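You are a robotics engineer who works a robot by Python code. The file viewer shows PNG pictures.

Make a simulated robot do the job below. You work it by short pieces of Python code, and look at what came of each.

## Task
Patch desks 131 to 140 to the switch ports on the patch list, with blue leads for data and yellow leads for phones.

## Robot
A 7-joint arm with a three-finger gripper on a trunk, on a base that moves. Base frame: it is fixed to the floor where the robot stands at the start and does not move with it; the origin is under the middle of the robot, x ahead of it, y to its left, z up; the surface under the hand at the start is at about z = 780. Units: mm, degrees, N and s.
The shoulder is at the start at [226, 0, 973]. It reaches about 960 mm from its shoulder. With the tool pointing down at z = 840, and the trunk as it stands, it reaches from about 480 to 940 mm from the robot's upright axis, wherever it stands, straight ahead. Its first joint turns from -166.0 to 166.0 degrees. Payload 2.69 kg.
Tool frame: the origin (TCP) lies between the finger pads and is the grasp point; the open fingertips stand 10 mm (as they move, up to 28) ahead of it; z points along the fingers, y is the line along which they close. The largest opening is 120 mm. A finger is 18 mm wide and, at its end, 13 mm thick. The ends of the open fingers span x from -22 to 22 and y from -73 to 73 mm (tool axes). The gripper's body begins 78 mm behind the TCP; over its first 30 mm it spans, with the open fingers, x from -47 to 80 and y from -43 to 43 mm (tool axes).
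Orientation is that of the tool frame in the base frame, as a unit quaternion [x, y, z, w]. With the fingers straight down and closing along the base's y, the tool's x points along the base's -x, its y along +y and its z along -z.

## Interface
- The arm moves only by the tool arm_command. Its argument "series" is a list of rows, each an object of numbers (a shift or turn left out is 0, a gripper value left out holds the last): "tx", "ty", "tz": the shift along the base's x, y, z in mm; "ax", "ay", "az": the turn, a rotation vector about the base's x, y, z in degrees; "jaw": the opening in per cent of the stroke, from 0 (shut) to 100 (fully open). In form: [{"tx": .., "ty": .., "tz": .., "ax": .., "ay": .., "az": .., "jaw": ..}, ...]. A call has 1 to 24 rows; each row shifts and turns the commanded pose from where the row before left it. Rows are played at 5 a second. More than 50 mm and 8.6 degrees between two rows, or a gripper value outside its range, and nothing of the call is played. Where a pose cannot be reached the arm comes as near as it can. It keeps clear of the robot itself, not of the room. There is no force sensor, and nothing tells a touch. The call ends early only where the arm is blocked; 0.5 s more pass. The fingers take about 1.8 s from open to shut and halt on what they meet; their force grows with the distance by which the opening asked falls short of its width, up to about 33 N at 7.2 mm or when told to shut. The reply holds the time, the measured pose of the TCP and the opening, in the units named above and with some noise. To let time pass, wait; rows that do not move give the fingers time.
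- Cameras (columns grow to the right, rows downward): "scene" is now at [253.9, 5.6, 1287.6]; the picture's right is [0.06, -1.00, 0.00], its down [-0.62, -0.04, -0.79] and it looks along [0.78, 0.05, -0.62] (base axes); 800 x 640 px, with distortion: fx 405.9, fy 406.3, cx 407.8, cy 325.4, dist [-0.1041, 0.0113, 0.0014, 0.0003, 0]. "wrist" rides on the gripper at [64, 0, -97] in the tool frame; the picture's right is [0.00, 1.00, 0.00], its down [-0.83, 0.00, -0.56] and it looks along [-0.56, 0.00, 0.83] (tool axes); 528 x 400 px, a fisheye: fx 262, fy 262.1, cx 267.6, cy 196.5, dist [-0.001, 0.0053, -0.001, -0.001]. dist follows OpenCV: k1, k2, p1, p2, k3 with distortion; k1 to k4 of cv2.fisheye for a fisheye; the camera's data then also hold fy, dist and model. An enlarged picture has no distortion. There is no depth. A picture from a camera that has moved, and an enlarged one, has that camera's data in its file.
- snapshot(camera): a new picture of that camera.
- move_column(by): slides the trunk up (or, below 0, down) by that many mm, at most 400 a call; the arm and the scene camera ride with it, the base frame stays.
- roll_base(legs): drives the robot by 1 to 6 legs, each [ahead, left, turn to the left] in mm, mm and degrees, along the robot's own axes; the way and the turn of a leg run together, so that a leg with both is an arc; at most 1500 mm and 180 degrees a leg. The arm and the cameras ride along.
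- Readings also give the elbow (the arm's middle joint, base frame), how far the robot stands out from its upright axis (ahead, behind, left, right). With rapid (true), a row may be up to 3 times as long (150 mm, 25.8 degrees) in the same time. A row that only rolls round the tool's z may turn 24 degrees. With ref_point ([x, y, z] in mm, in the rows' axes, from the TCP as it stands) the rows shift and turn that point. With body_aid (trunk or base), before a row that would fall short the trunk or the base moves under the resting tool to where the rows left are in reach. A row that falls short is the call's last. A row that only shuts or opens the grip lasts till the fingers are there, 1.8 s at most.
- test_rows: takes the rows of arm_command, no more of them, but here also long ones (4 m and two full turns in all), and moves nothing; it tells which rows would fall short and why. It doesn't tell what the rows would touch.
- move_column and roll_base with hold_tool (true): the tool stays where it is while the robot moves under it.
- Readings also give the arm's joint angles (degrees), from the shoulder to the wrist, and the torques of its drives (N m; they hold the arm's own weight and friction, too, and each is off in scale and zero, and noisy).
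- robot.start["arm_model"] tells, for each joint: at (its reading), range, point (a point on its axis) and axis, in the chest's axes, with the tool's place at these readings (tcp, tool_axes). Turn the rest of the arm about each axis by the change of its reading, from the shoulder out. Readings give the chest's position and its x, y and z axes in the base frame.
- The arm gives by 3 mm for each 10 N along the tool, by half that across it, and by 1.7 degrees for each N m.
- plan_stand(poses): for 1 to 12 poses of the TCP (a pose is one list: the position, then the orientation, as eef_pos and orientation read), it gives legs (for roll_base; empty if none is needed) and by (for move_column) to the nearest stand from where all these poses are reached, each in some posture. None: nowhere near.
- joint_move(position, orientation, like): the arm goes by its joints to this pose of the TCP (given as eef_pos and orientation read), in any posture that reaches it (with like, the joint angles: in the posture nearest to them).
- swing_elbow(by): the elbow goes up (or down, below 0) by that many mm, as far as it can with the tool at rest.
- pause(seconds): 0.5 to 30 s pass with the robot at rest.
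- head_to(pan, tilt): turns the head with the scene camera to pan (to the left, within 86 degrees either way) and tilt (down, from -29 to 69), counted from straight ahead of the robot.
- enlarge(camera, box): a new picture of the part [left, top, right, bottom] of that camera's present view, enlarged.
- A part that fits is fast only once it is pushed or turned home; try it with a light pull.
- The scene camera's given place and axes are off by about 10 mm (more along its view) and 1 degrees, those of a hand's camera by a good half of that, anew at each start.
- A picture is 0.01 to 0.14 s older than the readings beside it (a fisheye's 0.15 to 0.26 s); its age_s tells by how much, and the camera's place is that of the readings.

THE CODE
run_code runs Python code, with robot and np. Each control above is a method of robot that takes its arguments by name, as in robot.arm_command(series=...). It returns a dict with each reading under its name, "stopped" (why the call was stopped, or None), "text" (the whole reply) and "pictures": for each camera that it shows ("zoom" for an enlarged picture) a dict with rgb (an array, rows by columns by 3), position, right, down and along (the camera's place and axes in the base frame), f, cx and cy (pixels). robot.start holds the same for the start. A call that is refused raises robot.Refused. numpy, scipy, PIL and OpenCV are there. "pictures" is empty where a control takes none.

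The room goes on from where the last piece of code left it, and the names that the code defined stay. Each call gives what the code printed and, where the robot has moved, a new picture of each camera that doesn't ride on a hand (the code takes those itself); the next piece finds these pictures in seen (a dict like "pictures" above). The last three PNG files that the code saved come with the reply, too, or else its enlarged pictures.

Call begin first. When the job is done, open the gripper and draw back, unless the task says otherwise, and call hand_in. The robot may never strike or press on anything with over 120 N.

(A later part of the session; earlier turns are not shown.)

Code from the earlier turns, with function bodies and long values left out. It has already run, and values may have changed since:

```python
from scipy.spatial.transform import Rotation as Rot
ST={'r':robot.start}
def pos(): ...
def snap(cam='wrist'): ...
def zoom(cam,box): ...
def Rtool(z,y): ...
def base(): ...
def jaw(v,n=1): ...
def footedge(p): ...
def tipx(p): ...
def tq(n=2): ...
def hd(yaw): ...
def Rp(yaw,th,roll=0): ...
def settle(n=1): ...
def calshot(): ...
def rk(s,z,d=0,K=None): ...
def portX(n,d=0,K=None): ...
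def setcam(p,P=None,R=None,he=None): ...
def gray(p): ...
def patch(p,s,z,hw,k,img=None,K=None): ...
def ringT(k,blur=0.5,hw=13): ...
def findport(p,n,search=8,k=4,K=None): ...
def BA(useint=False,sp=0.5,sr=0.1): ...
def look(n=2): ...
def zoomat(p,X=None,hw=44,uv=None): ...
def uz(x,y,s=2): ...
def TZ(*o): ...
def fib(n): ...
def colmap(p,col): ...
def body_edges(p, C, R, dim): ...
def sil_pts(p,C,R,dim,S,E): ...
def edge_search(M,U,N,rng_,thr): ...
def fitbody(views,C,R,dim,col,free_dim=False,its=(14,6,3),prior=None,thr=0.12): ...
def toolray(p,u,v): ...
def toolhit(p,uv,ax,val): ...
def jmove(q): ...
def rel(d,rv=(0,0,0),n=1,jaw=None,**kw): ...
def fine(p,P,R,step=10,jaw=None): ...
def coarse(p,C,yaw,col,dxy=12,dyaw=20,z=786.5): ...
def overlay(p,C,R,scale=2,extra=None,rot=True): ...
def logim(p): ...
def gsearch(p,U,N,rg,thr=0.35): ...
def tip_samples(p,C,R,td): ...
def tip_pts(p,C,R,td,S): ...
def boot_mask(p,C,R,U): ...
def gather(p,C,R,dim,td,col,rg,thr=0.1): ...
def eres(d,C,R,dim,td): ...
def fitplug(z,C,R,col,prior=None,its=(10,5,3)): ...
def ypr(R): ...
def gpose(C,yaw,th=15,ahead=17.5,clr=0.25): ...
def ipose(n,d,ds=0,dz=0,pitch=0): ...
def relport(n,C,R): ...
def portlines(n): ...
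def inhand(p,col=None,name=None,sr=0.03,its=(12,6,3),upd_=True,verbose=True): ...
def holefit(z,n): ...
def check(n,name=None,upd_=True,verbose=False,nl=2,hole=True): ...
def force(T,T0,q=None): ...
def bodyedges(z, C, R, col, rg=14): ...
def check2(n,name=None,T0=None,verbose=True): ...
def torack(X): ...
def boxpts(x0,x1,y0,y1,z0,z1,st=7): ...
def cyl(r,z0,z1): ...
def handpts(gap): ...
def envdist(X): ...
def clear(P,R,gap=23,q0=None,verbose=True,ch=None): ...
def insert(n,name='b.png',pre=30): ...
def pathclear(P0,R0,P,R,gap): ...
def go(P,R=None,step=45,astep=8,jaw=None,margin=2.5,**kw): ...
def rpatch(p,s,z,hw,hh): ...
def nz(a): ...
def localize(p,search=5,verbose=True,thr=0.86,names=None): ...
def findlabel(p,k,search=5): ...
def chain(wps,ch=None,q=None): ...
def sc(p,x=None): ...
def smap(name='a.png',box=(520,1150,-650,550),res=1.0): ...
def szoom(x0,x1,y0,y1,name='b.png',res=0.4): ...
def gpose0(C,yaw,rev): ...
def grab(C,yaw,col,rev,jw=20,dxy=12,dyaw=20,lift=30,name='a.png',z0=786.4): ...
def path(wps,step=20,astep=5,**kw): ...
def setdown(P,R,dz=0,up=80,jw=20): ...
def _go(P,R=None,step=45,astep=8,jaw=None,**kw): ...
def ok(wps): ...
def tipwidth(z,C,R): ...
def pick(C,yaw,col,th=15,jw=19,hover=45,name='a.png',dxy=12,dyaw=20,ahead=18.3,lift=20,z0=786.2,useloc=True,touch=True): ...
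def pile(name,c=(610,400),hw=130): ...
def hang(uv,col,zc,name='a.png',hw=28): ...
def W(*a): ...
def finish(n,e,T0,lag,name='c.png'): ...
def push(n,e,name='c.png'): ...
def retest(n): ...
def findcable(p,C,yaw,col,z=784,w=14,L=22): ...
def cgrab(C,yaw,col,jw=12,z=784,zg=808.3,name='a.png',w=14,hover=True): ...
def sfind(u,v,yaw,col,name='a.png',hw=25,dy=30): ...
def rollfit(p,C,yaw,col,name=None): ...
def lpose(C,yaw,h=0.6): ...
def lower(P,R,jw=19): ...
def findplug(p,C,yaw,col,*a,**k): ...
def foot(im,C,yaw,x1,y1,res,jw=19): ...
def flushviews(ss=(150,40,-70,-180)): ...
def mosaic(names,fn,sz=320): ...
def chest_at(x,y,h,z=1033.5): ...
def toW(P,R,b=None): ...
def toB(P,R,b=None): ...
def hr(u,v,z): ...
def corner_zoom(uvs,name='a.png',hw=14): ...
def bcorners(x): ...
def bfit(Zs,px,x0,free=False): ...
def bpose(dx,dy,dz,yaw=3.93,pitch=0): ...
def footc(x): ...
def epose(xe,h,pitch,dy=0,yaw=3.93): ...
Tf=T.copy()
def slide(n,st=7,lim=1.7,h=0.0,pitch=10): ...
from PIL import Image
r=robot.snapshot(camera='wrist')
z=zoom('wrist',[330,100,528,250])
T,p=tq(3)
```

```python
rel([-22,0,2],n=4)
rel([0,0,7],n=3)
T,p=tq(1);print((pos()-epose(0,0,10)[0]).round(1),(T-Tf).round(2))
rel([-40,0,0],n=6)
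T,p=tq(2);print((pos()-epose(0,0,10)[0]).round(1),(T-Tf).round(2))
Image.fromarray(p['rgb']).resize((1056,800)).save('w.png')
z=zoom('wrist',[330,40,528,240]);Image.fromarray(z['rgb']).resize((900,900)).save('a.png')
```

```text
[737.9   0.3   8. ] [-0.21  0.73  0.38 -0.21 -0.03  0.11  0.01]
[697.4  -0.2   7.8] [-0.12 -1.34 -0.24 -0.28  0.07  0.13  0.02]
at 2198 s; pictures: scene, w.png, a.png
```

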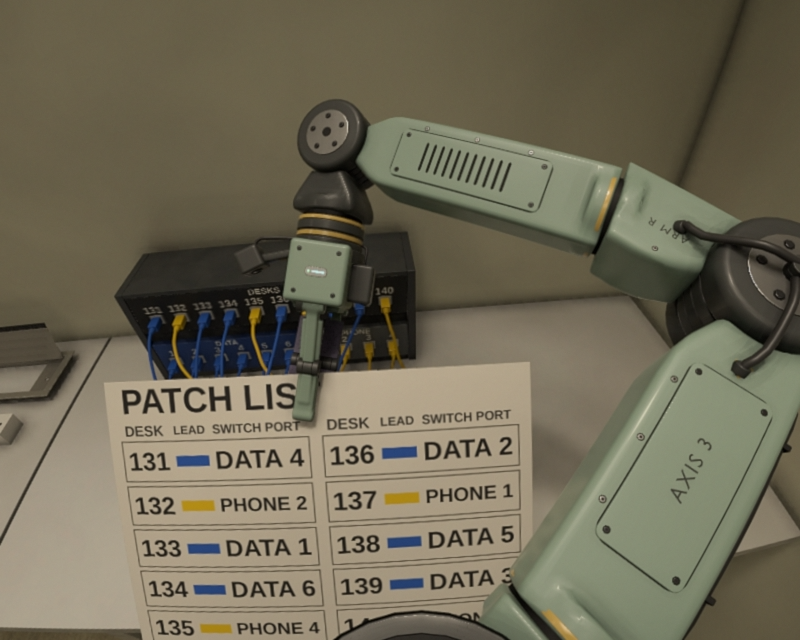

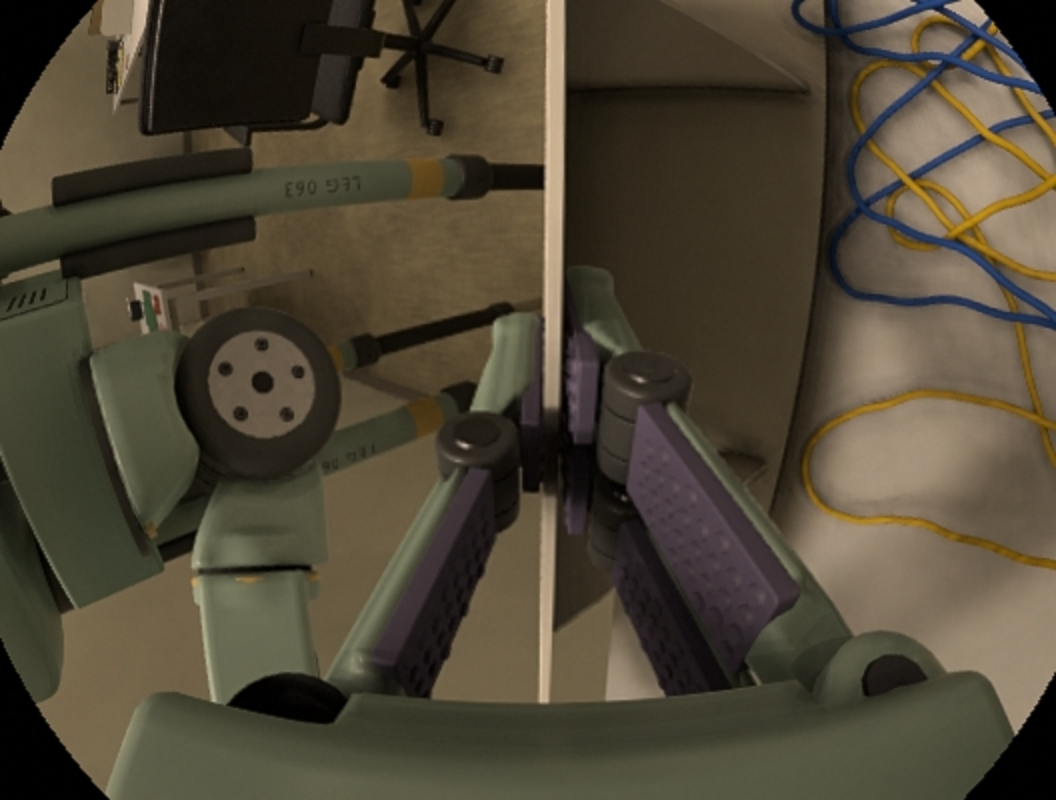

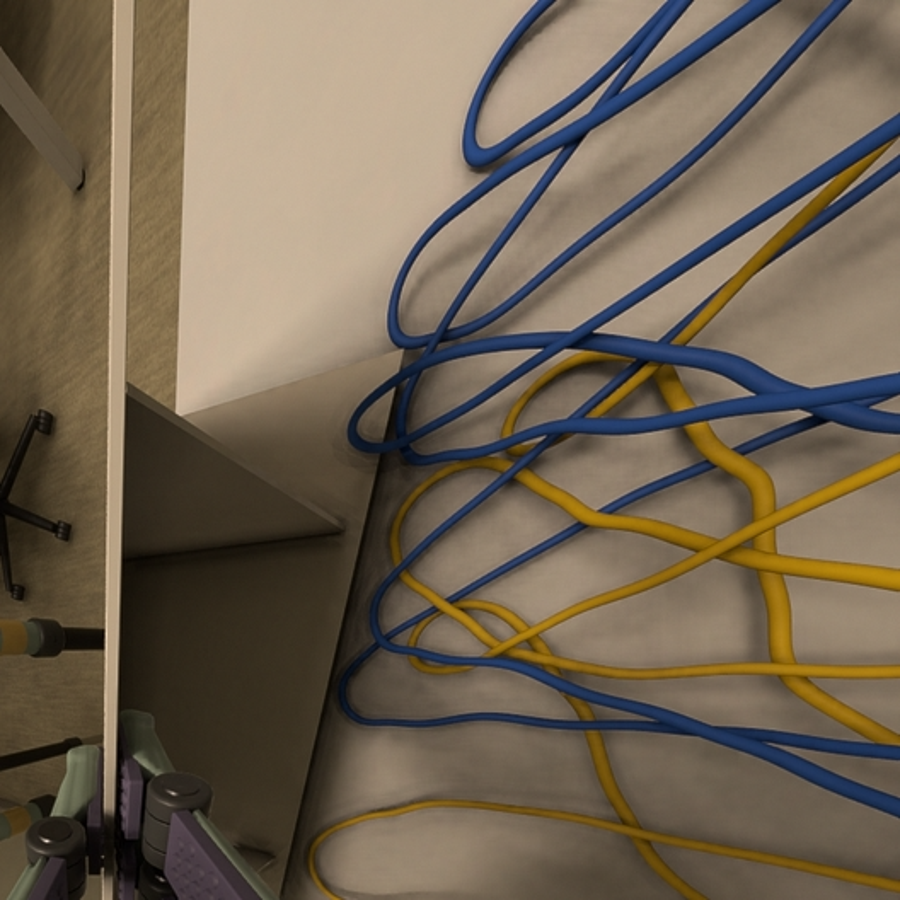

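```python
P,R=epose(688,5,6);print(ok([(P,R)]) if False else '')
p=snap();fine(p,P,R,step=5)
T,p=tq(3);Tf=T.copy();print((pos()-epose(0,0,6)[0]).round(1),T.round(2),ST['r']['joint angles'])
for i in range(3):
    rel([0,0,-2],n=2);T,p=tq(2);print((pos()-epose(0,0,6)[0]).round(1),(T-Tf).round(2))
Image.fromarray(p['rgb']).resize((1056,800)).save('w.png')
z=zoom('wrist',[330,40,528,240]);Image.fromarray(z['rgb']).resize((900,900)).save('a.png')
```

```text
[688.3  -0.8   5.2] [ 1.45 19.05  6.36 -3.41  1.63 -0.32  0.1 ] [55.1, 113.6, -72.9, 117.8, 157.4, -98.3, 160.4]
[687.8  -1.3   4.1] [-0.    0.07 -0.02  0.07 -0.02  0.    0.03]
[688.3  -1.8   0.6] [-0.04  0.25 -0.01  0.08 -0.01 -0.02  0.03]
[688.2  -0.8  -1.8] [-0.09  0.62  0.    0.23 -0.16 -0.07  0.07]
at 2206 s; pictures: scene, w.png, a.png
```

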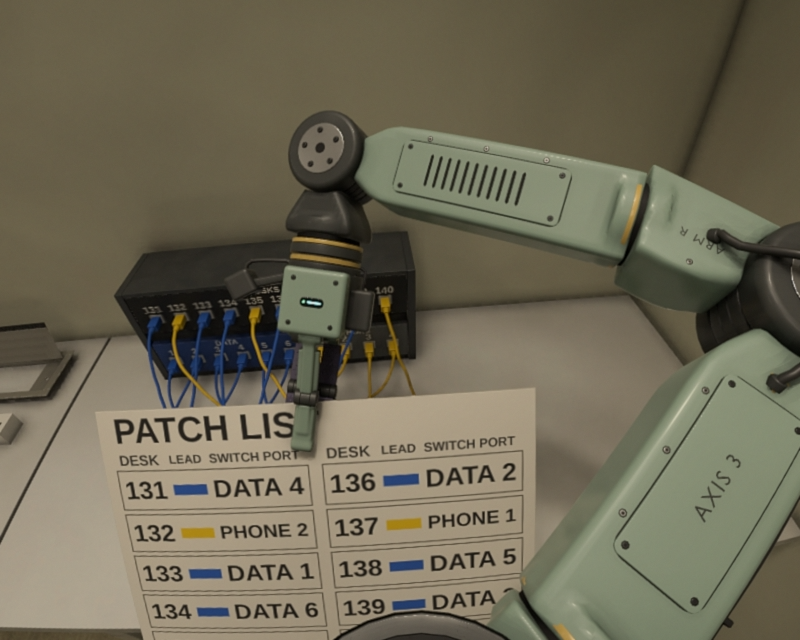

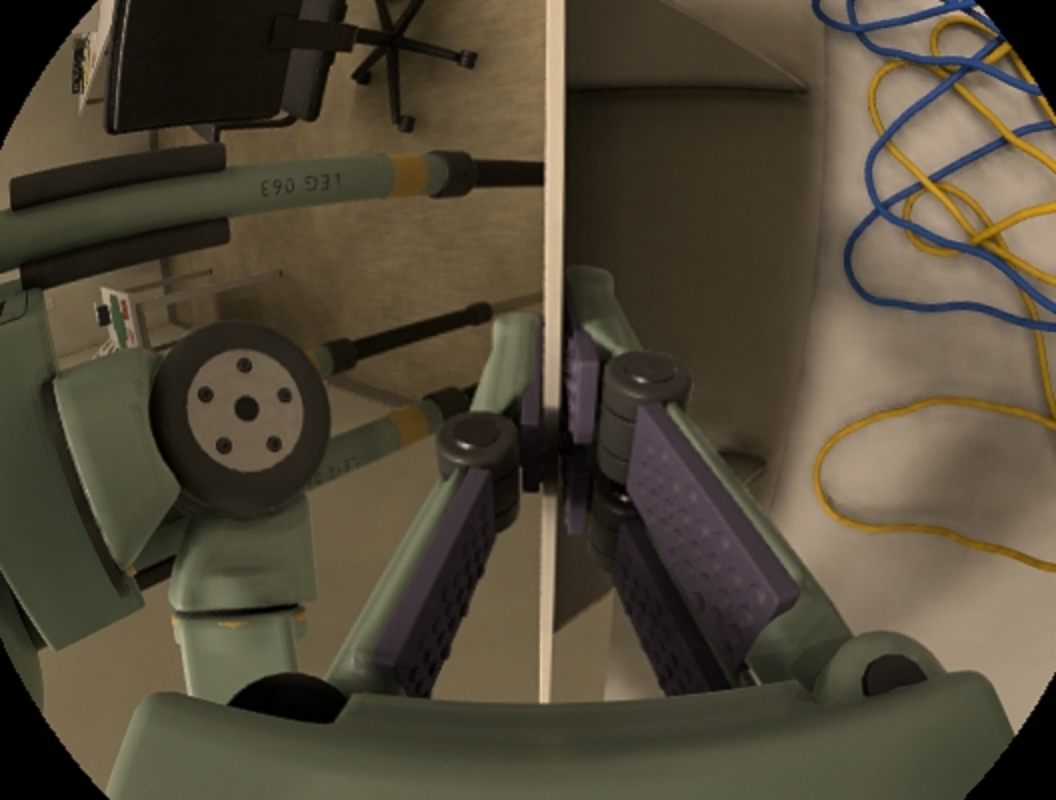

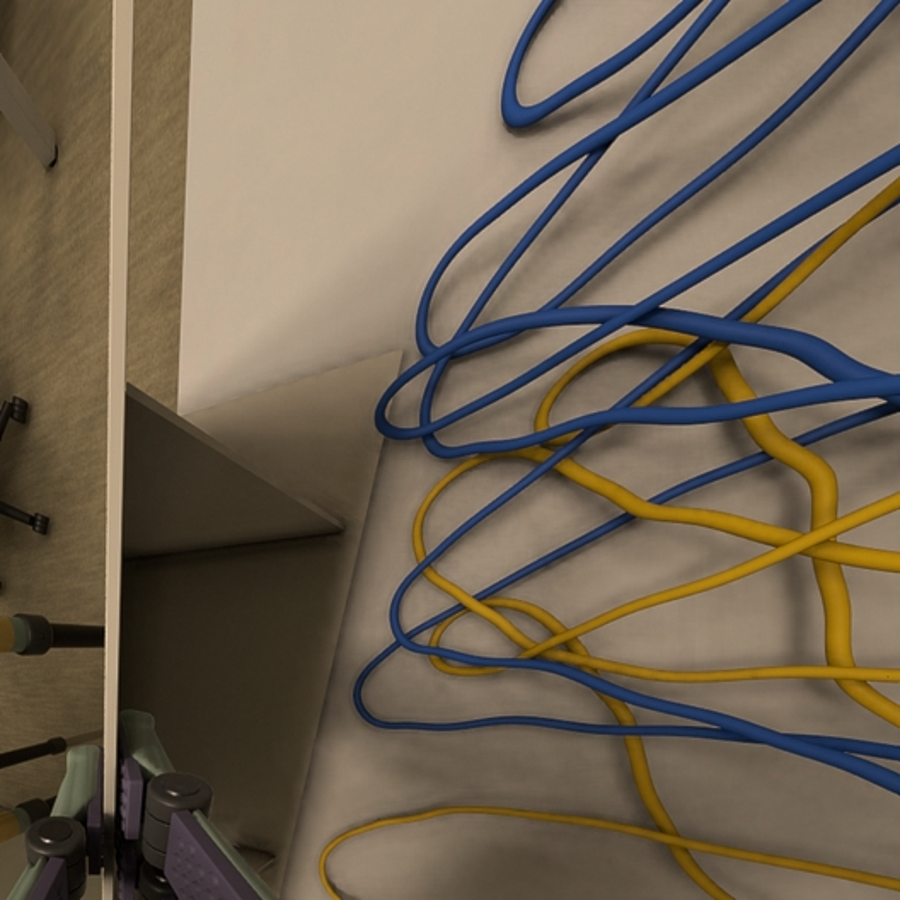

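```python
p=slide(8,st=6,lim=2.4,h=-1.5,pitch=6)
Image.fromarray(p['rgb']).resize((1056,800)).save('w.png')
z=zoom('wrist',[330,40,528,240]);Image.fromarray(z['rgb']).resize((900,900)).save('a.png')
```

```text
[693.3  -0.8  -0.2] [ 0.09  0.62 -0.34  0.43 -0.46  0.16  0.21] 3.4
[699.3  -1.1  -1.3] [ 0.41  0.98 -0.44  0.32 -0.87 -0.2   0.19] 3.4
[706.7  -0.4  -1. ] [ 0.28  0.86 -1.21  0.52 -1.8   0.1   0.07] 3.4
[713.2   0.3  -0.2] [ 0.53  0.83 -1.08  0.68 -1.81  0.13  0.02] 3.4
[719.3  -1.2   0.4] [ 0.73  0.96 -2.24  0.67 -3.21  0.64 -0.04] 2.6
load
at 2213 s; pictures: scene, w.png, a.png
```

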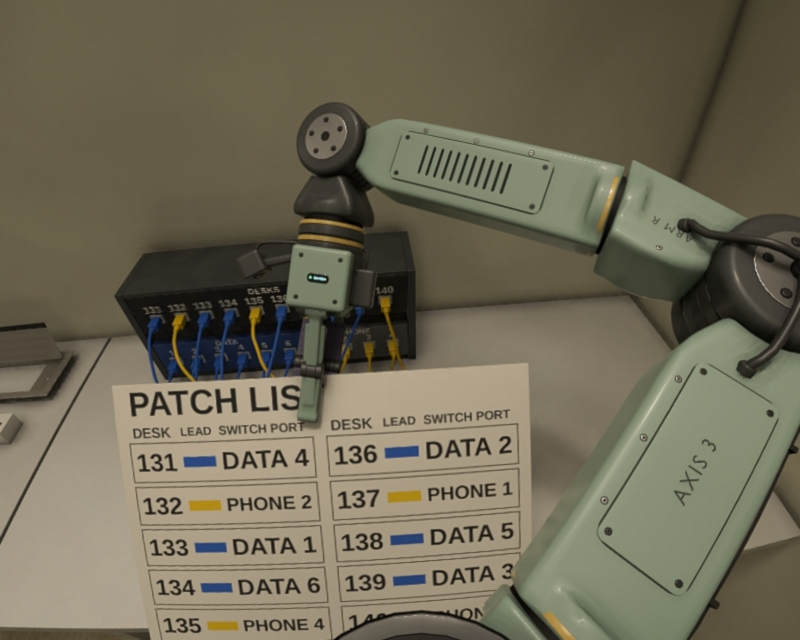

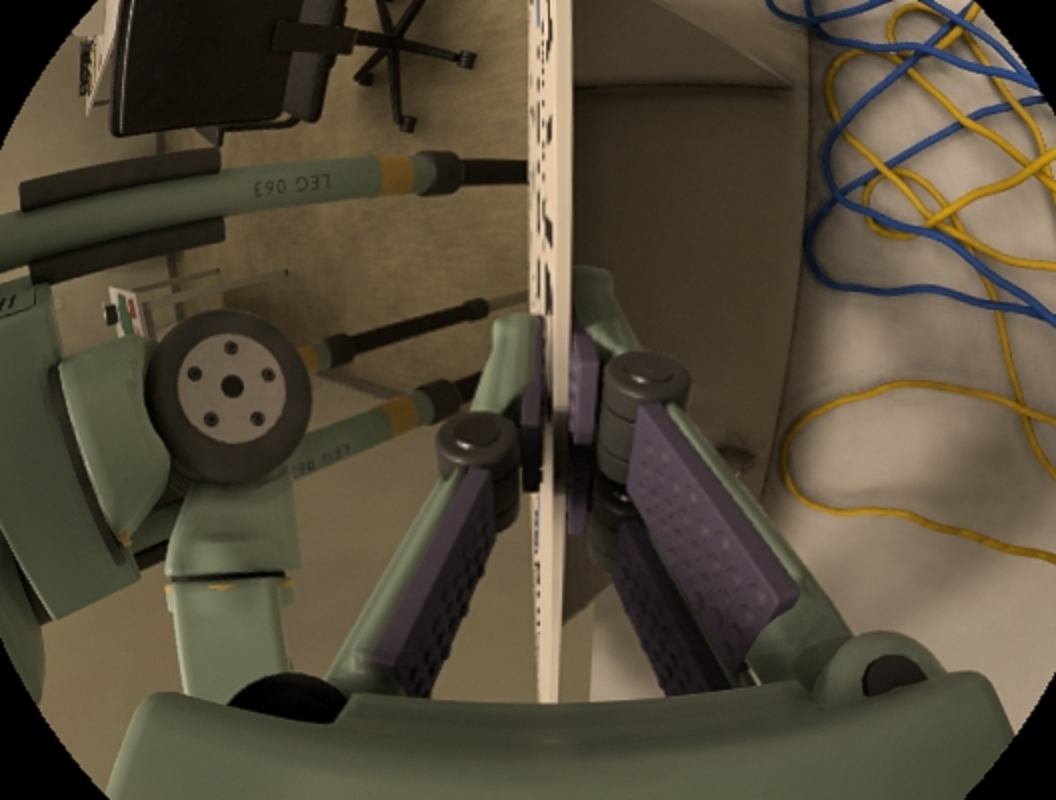

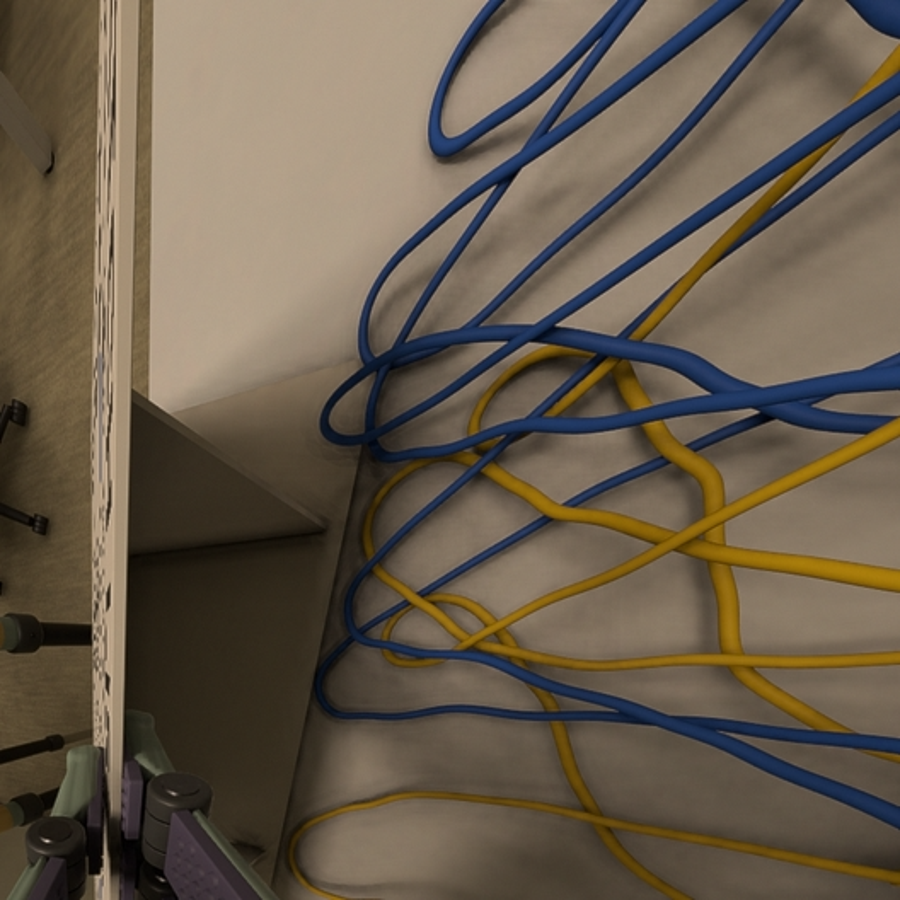

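```python
rel([0,0,1.5],n=3);T,p=tq(2);print((pos()-epose(0,0,6)[0]).round(1),(T-Tf).round(2))
if (T-Tf)[4]<-1.5:
    rel([0,0,1.0],n=3);T,p=tq(2);print((pos()-epose(0,0,6)[0]).round(1),(T-Tf).round(2))
Image.fromarray(p['rgb']).resize((1056,800)).save('w.png')
z=zoom('wrist',[330,40,528,240]);Image.fromarray(z['rgb']).resize((900,900)).save('a.png')
```

```text
[719.2  -1.4   0.3] [ 0.3   1.29 -1.04  0.45 -1.66  0.34  0.08]
[718.8  -1.4   0.2] [ 0.25  1.62  0.21  0.16 -0.94  0.21  0.04]
at 2217 s; pictures: scene, w.png, a.png
```

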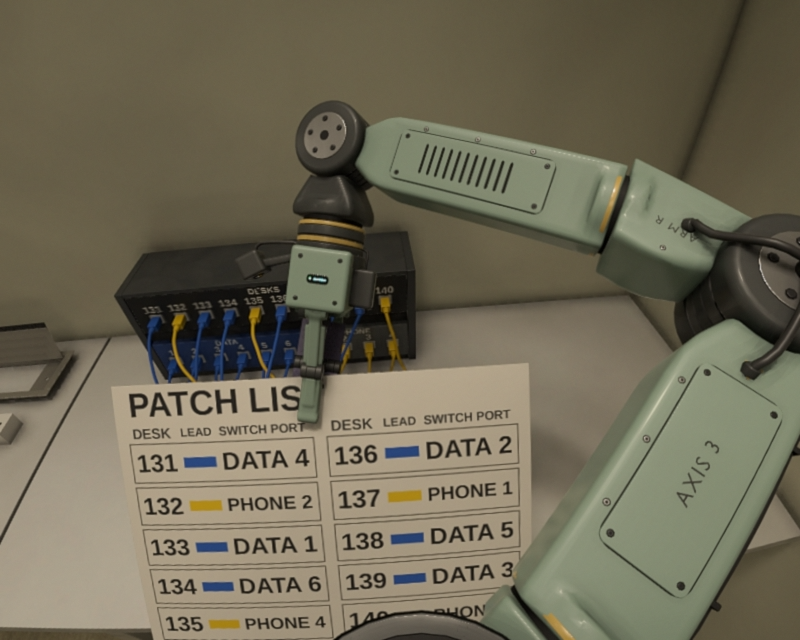

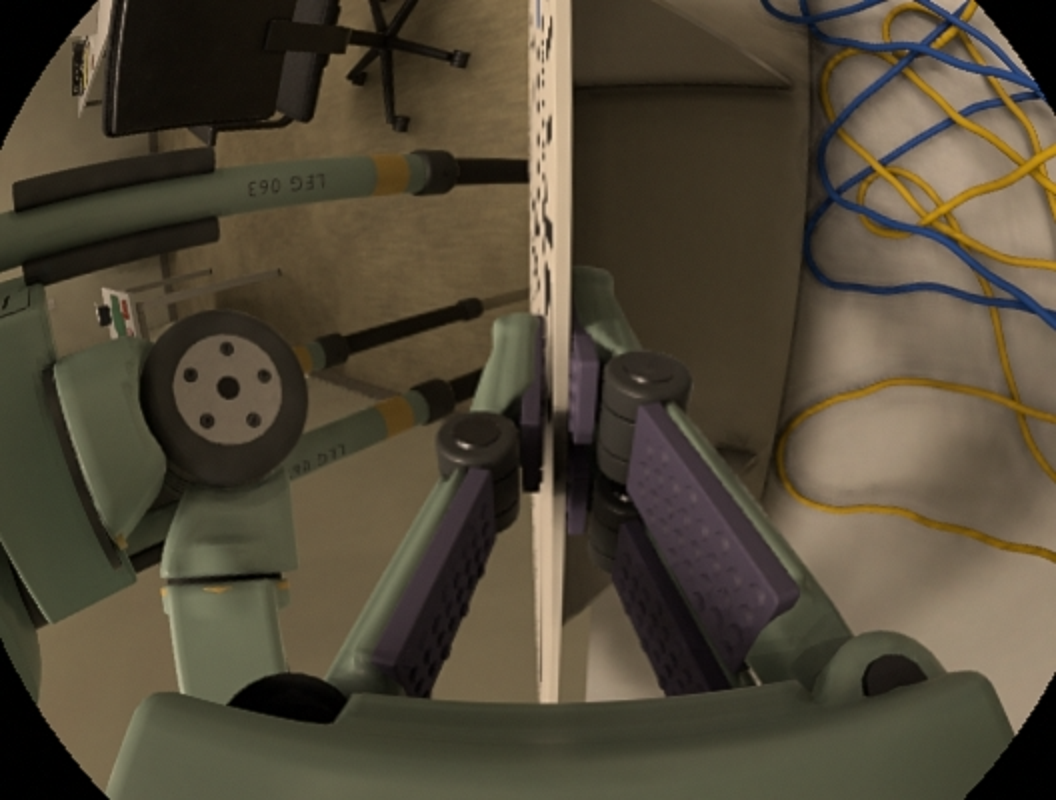

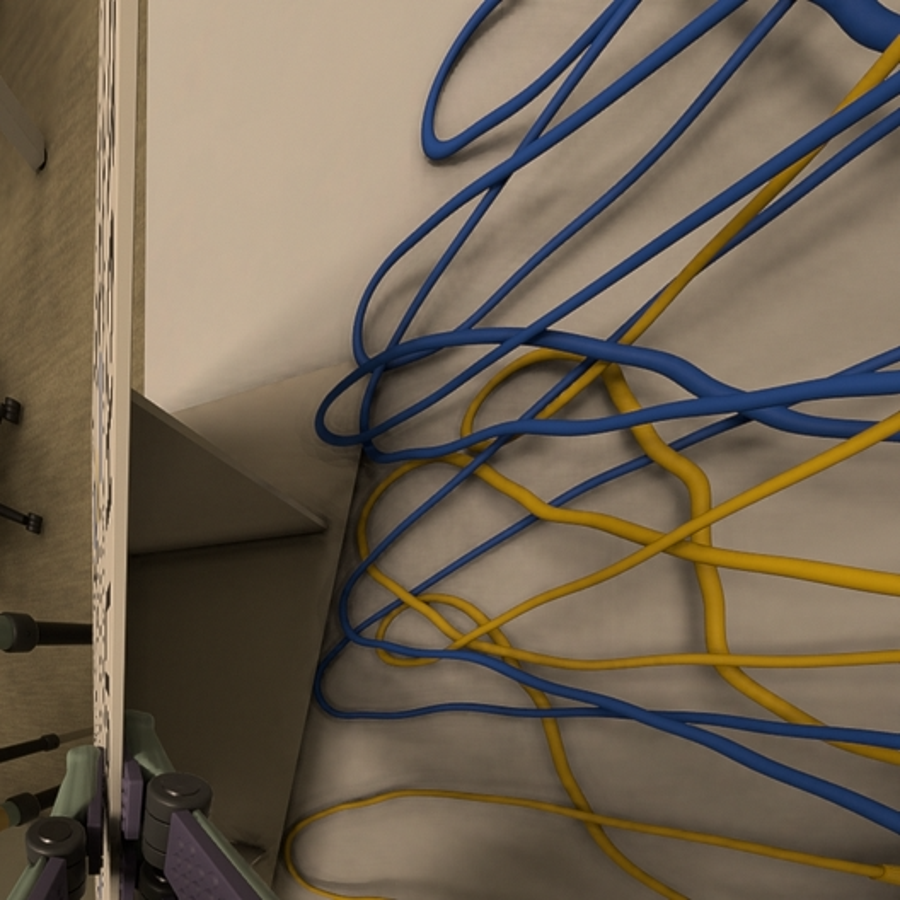

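```python
def slide2(n,st=5,pitch=6,lim=3.0):
    dz=0
    for i in range(n):
        rel([st,0,dz],n=3);T,p=tq(1);d=T-Tf;e=pos()-epose(0,0,pitch)[0]
        print(e.round(1),d.round(2),round(dz,1))
        if d[4]<-lim or abs(d[6])>0.7 or e[2]>2.8: print('stop');break
        dz=0.7 if d[2]<-1.2 else (-0.6 if (d[2]>-0.1 and e[2]>0.3) else 0)
    return p
p=slide2(8)
Image.fromarray(p['rgb']).resize((1056,800)).save('w.png')
z=zoom('wrist',[330,40,528,240]);Image.fromarray(z['rgb']).resize((900,900)).save('a.png')
```

```text
[723.1  -1.6  -0.1] [ 0.22  1.71  0.01  0.31 -0.94  0.2   0.06] 0
[728.   -0.7  -0. ] [ 0.19  2.02  0.21  0.12 -1.13  0.26  0.04] 0
[733.    0.   -1.2] [ 0.5   2.61 -0.18  0.3  -1.28  0.42 -0.01] 0
[738.1  -1.1   0.3] [ 0.54  2.91  0.37  0.21 -1.33  0.56  0.05] 0
[743.2  -0.7   1. ] [ 0.09  3.1   0.4   0.26 -1.44  0.65  0.01] 0
[747.1  -1.6   0.3] [ 0.14  3.39  0.16 -0.24 -1.92  0.93  0.02] -0.6
[752.7  -1.6  -0.7] [ 0.28  3.56  0.12  0.05 -2.36  1.36  0.  ] 0
[758.9  -0.7   0.8] [ 0.33  3.72  0.1   0.11 -2.51  1.62  0.02] 0
at 2228 s; pictures: scene, w.png, a.png
```

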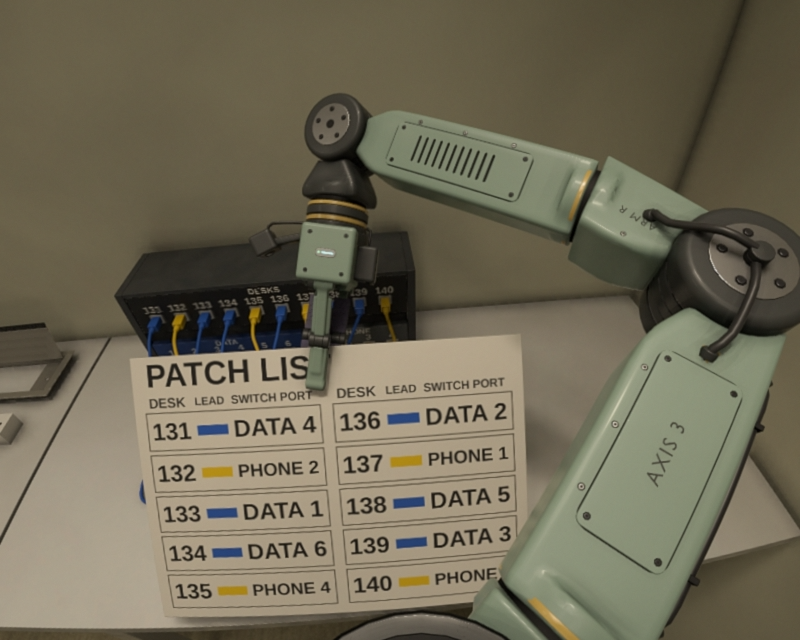

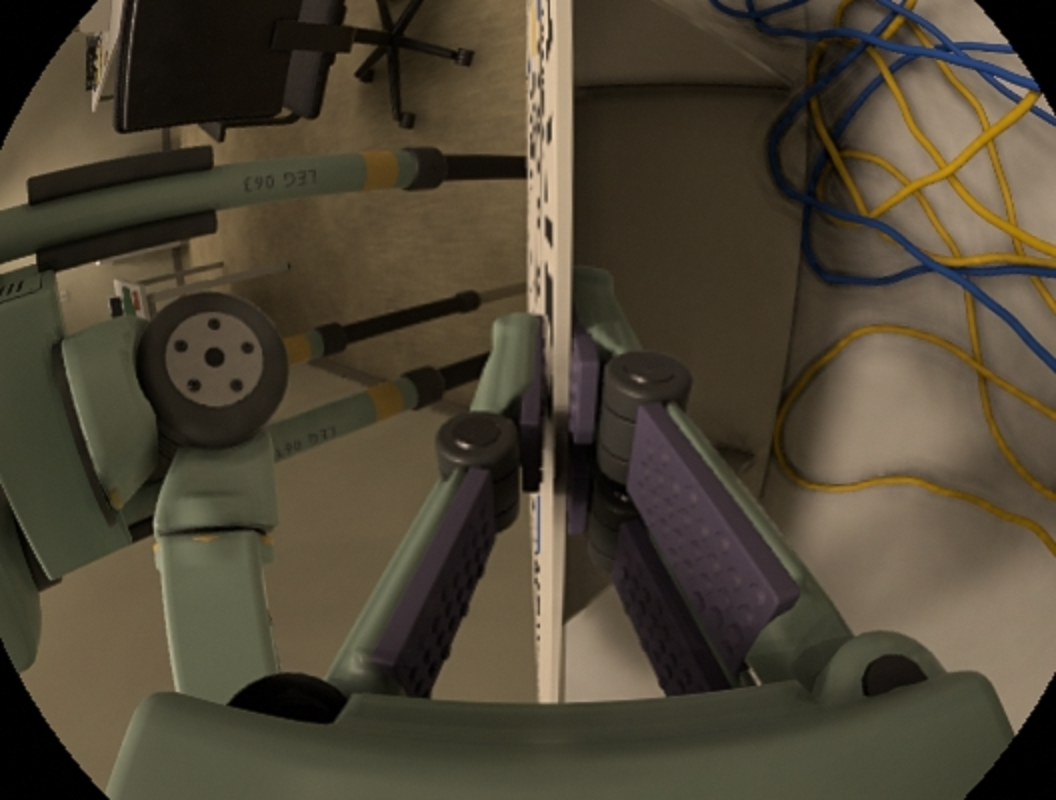

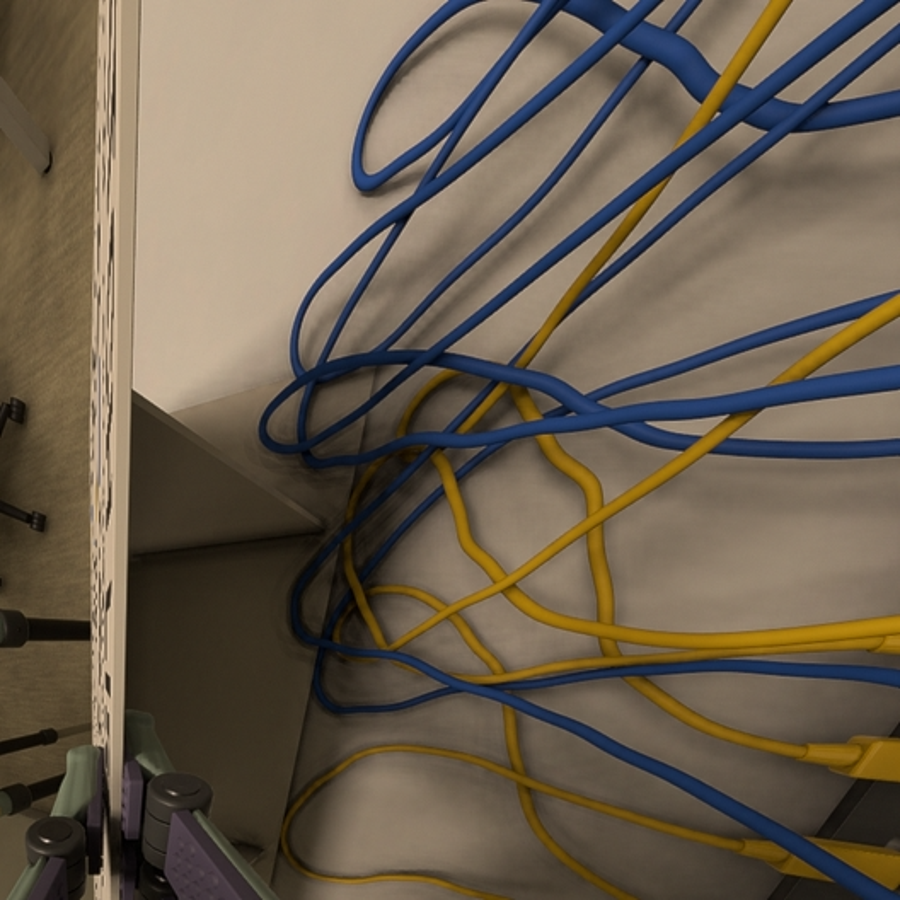

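```python
p=slide2(7,lim=3.3)
Image.fromarray(p['rgb']).resize((1056,800)).save('w.png')
z=zoom('wrist',[330,40,528,240]);Image.fromarray(z['rgb']).resize((900,900)).save('a.png');print(ST['r']['joint angles'],ST['r']['finger_gap'])
```

```text
[763.8  -0.9  -0. ] [ 0.15  3.89 -0.3  -0.02 -2.84  1.86 -0.01] 0
[767.4  -0.9   0.6] [ 0.35  4.27  0.42  0.17 -2.48  1.59  0.02] 0
[772.8  -0.7   0.2] [ 0.24  4.57  0.1   0.13 -2.93  1.92  0.09] -0.6
[777.   -0.7   1.4] [ 0.59  4.36 -0.31 -0.07 -3.49  2.1   0.04] 0
stop
[45.4, 111.0, -80.6, 100.1, 152.3, -107.0, 154.9] 3.1
at 2233 s; pictures: scene, w.png, a.png
```

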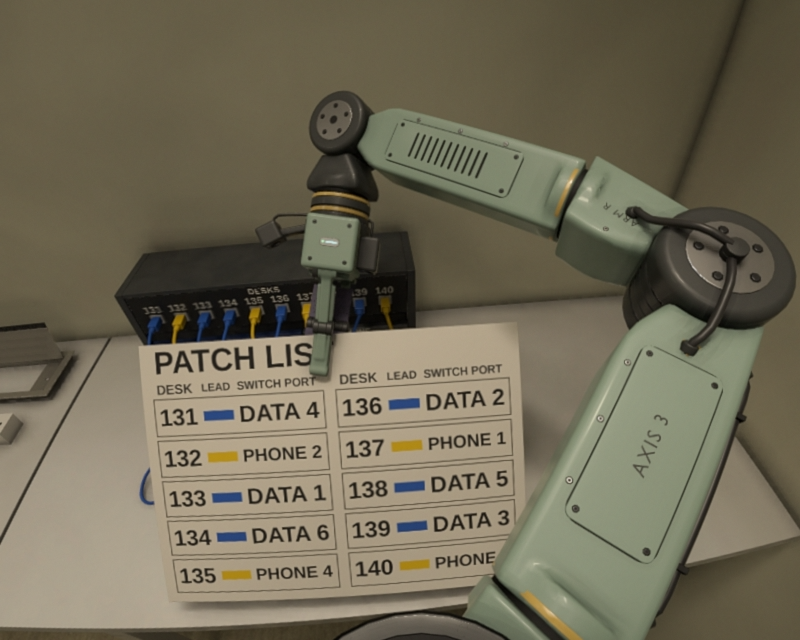

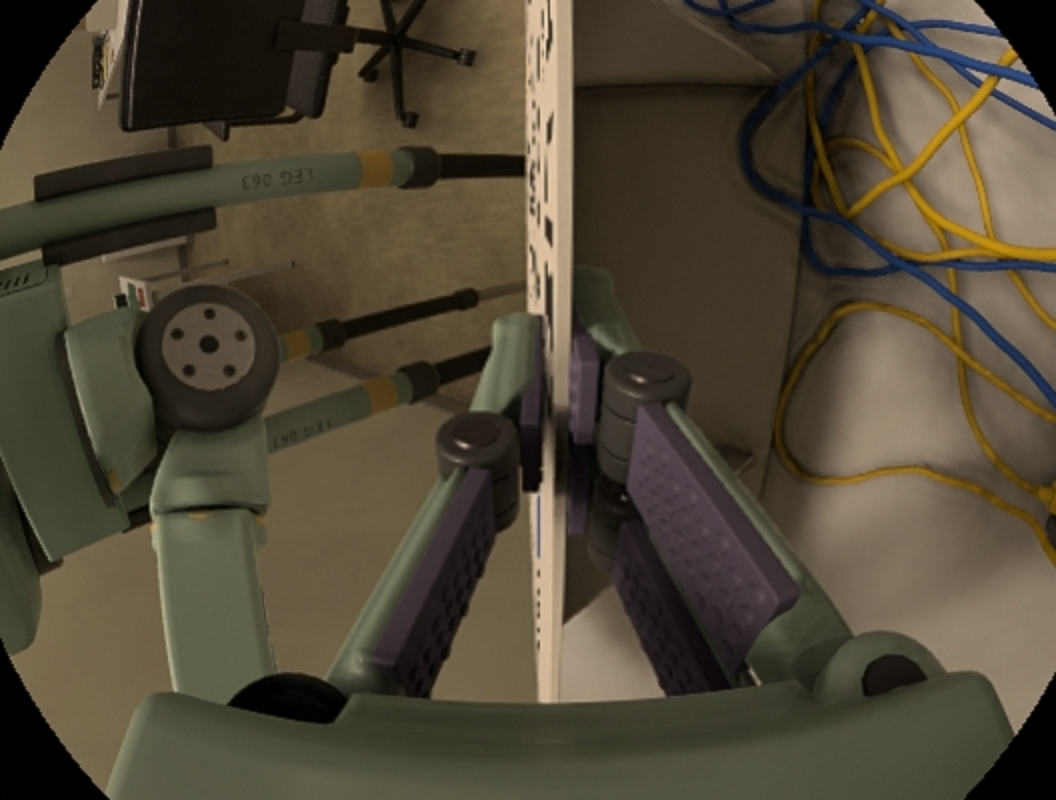

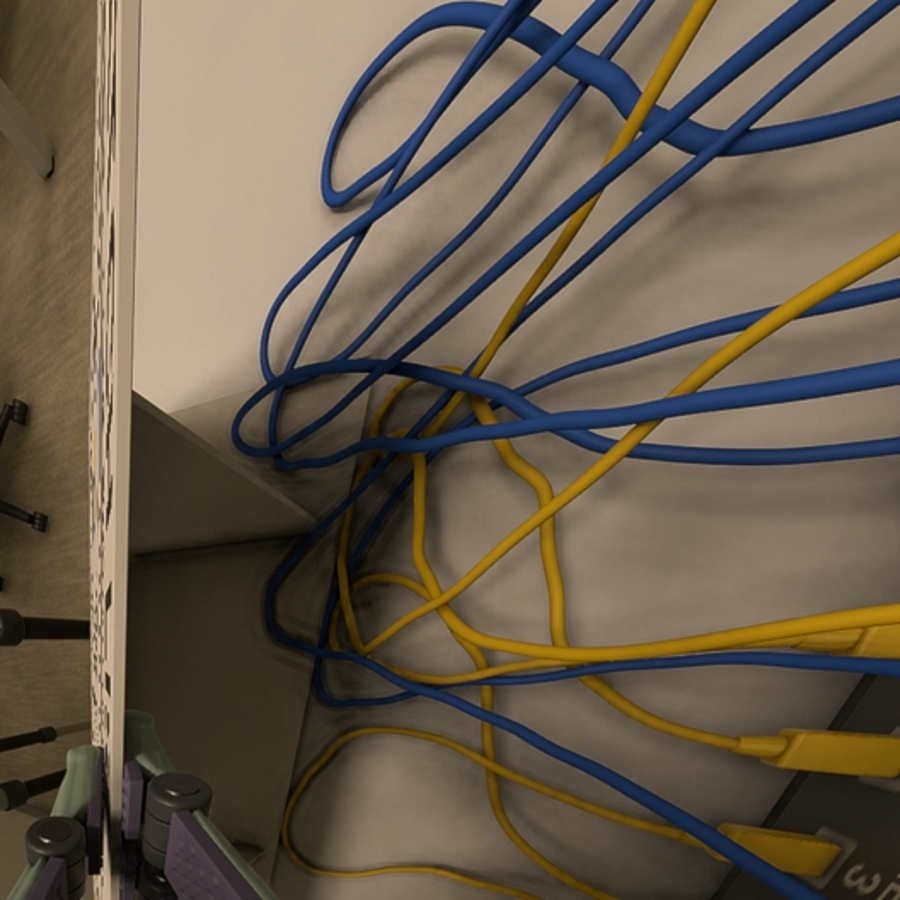

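```python
p=slide2(5,lim=4.6)
Image.fromarray(p['rgb']).resize((1056,800)).save('w.png')
z=zoom('wrist',[330,40,528,240]);Image.fromarray(z['rgb']).resize((900,900)).save('a.png');print(ST['r']['joint angles'],ST['r']['finger_gap'])
```

```text
[782.4  -1.1   0.2] [ 0.36  4.93  0.32 -0.1  -2.98  1.88 -0.04] 0
[788.2  -1.8   1.3] [ 0.21  5.32 -0.1   0.13 -3.4   2.35 -0.01] 0
[792.6  -2.3   0.6] [ 0.04  5.3   0.46  0.12 -3.05  2.16  0.02] 0
[797.5  -1.3   0.1] [ 0.36  5.87 -0.45  0.09 -3.53  2.23  0.04] -0.6
[802.3  -1.2   0.8] [ 0.15  5.76 -0.06  0.3  -3.43  2.44  0.04] 0
[42.5, 110.3, -82.1, 94.6, 150.7, -109.6, 153.1] 3.7
at 2240 s; pictures: scene, w.png, a.png
```

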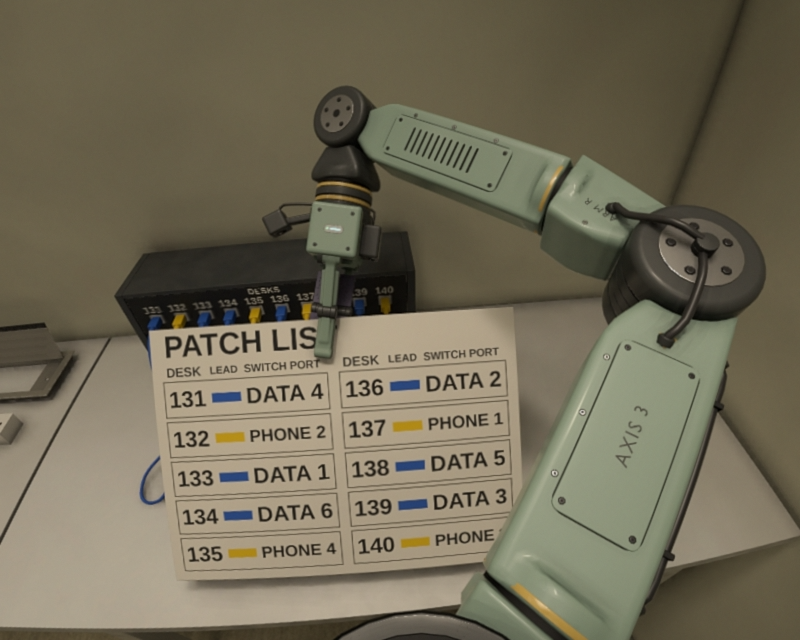

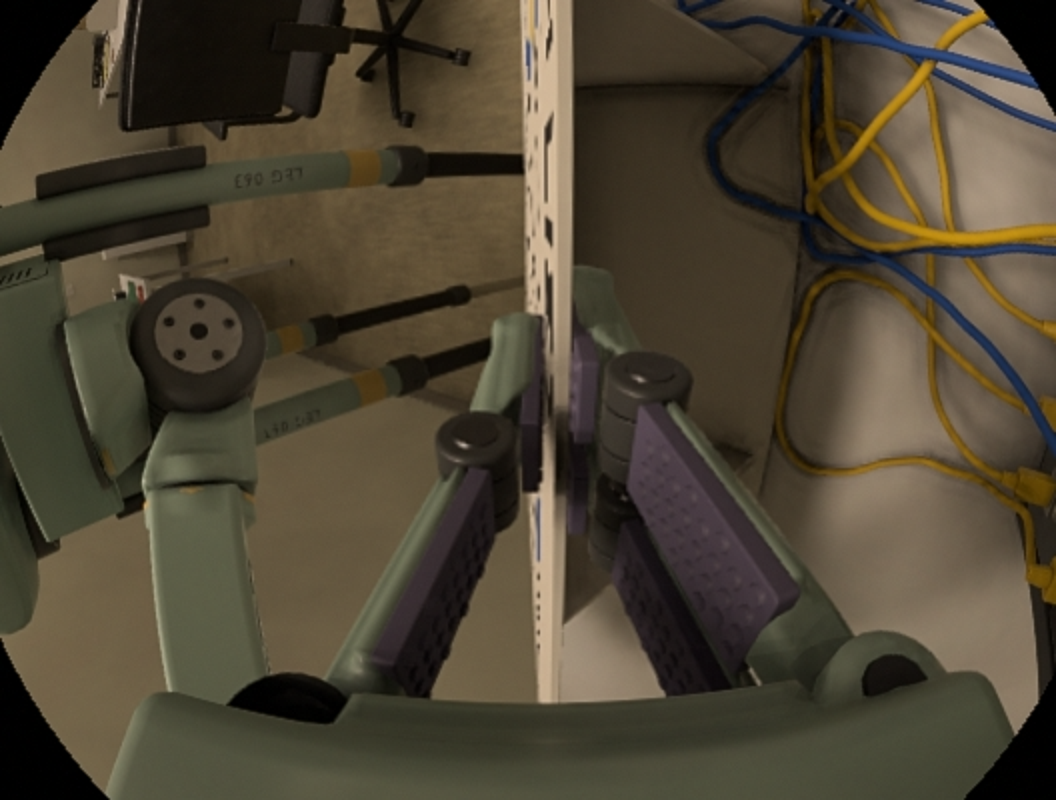

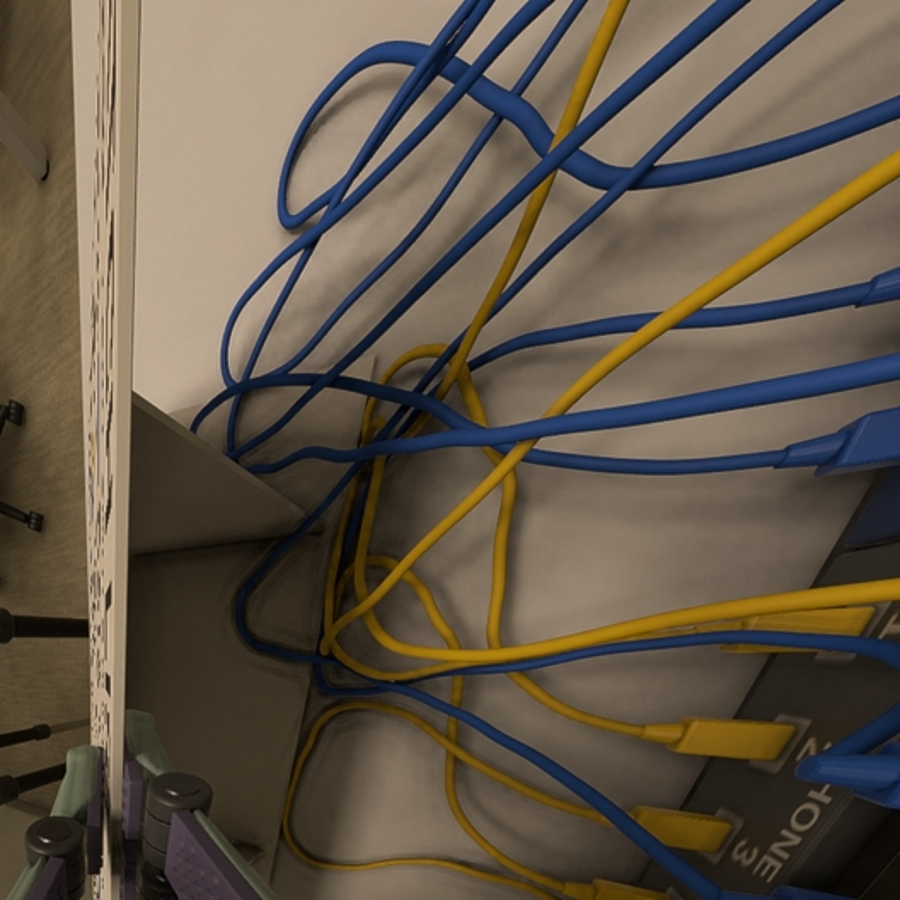

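```python
PIT=6.0
ax=Rot.from_euler('z',3.93,degrees=True).apply([0,1,0])
def slide3(n,st=2.7,dp=-0.5,lim=4.8):
    global PIT
    dz=0
    for i in range(n):
        rel([st,0,dz],ax*dp,n=3);PIT+=dp;T,p=tq(1);d=T-Tf;e=pos()-epose(0,0,PIT)[0]
        print(PIT,e.round(1),d.round(2),round(dz,1),ST['r']['joint angles'][5])
        if d[4]<-lim or abs(d[6])>0.7 or e[2]>3.6: print('stop');break
        dz=0.7 if d[2]<-1.2 else (-0.5 if (d[2]>0.1 and e[2]>0.6+(6-PIT)*0.4) else 0)
    return p
p=slide3(6)
Image.fromarray(p['rgb']).resize((1056,800)).save('w.png')
z=zoom('wrist',[330,40,528,240]);Image.fromarray(z['rgb']).resize((900,900)).save('a.png');print(ST['r']['joint angles'],ST['r']['finger_gap'])
```

```text
5.5 [808.7  -2.2   0.4] [ 0.38  6.64  0.18  0.03 -3.33  2.25  0.05] 0 -109.9
5.0 [813.5  -0.7   0.4] [ 0.94  5.9  -0.19  0.23 -3.41  1.92  0.  ] 0 -109.6
4.5 [816.3  -2.    0.8] [ 0.11  5.95 -0.33  0.24 -3.38  2.27  0.01] 0 -109.8
4.0 [822.5  -0.6   0.8] [-0.56  6.64 -0.45 -0.53 -3.58  2.31 -0.02] 0 -109.3
3.5 [826.   -0.2   2.5] [ 0.09  5.89 -0.47  0.12 -3.81  2.49  0.02] 0 -109.3
3.0 [831.6   0.6   2.9] [ 1.34  5.25 -1.07  0.2  -4.25  2.04 -0.09] 0 -109.4
[41.8, 110.9, -82.4, 92.5, 148.5, -109.4, 151.0] 4.8
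at 2249 s; pictures: scene, w.png, a.png
```

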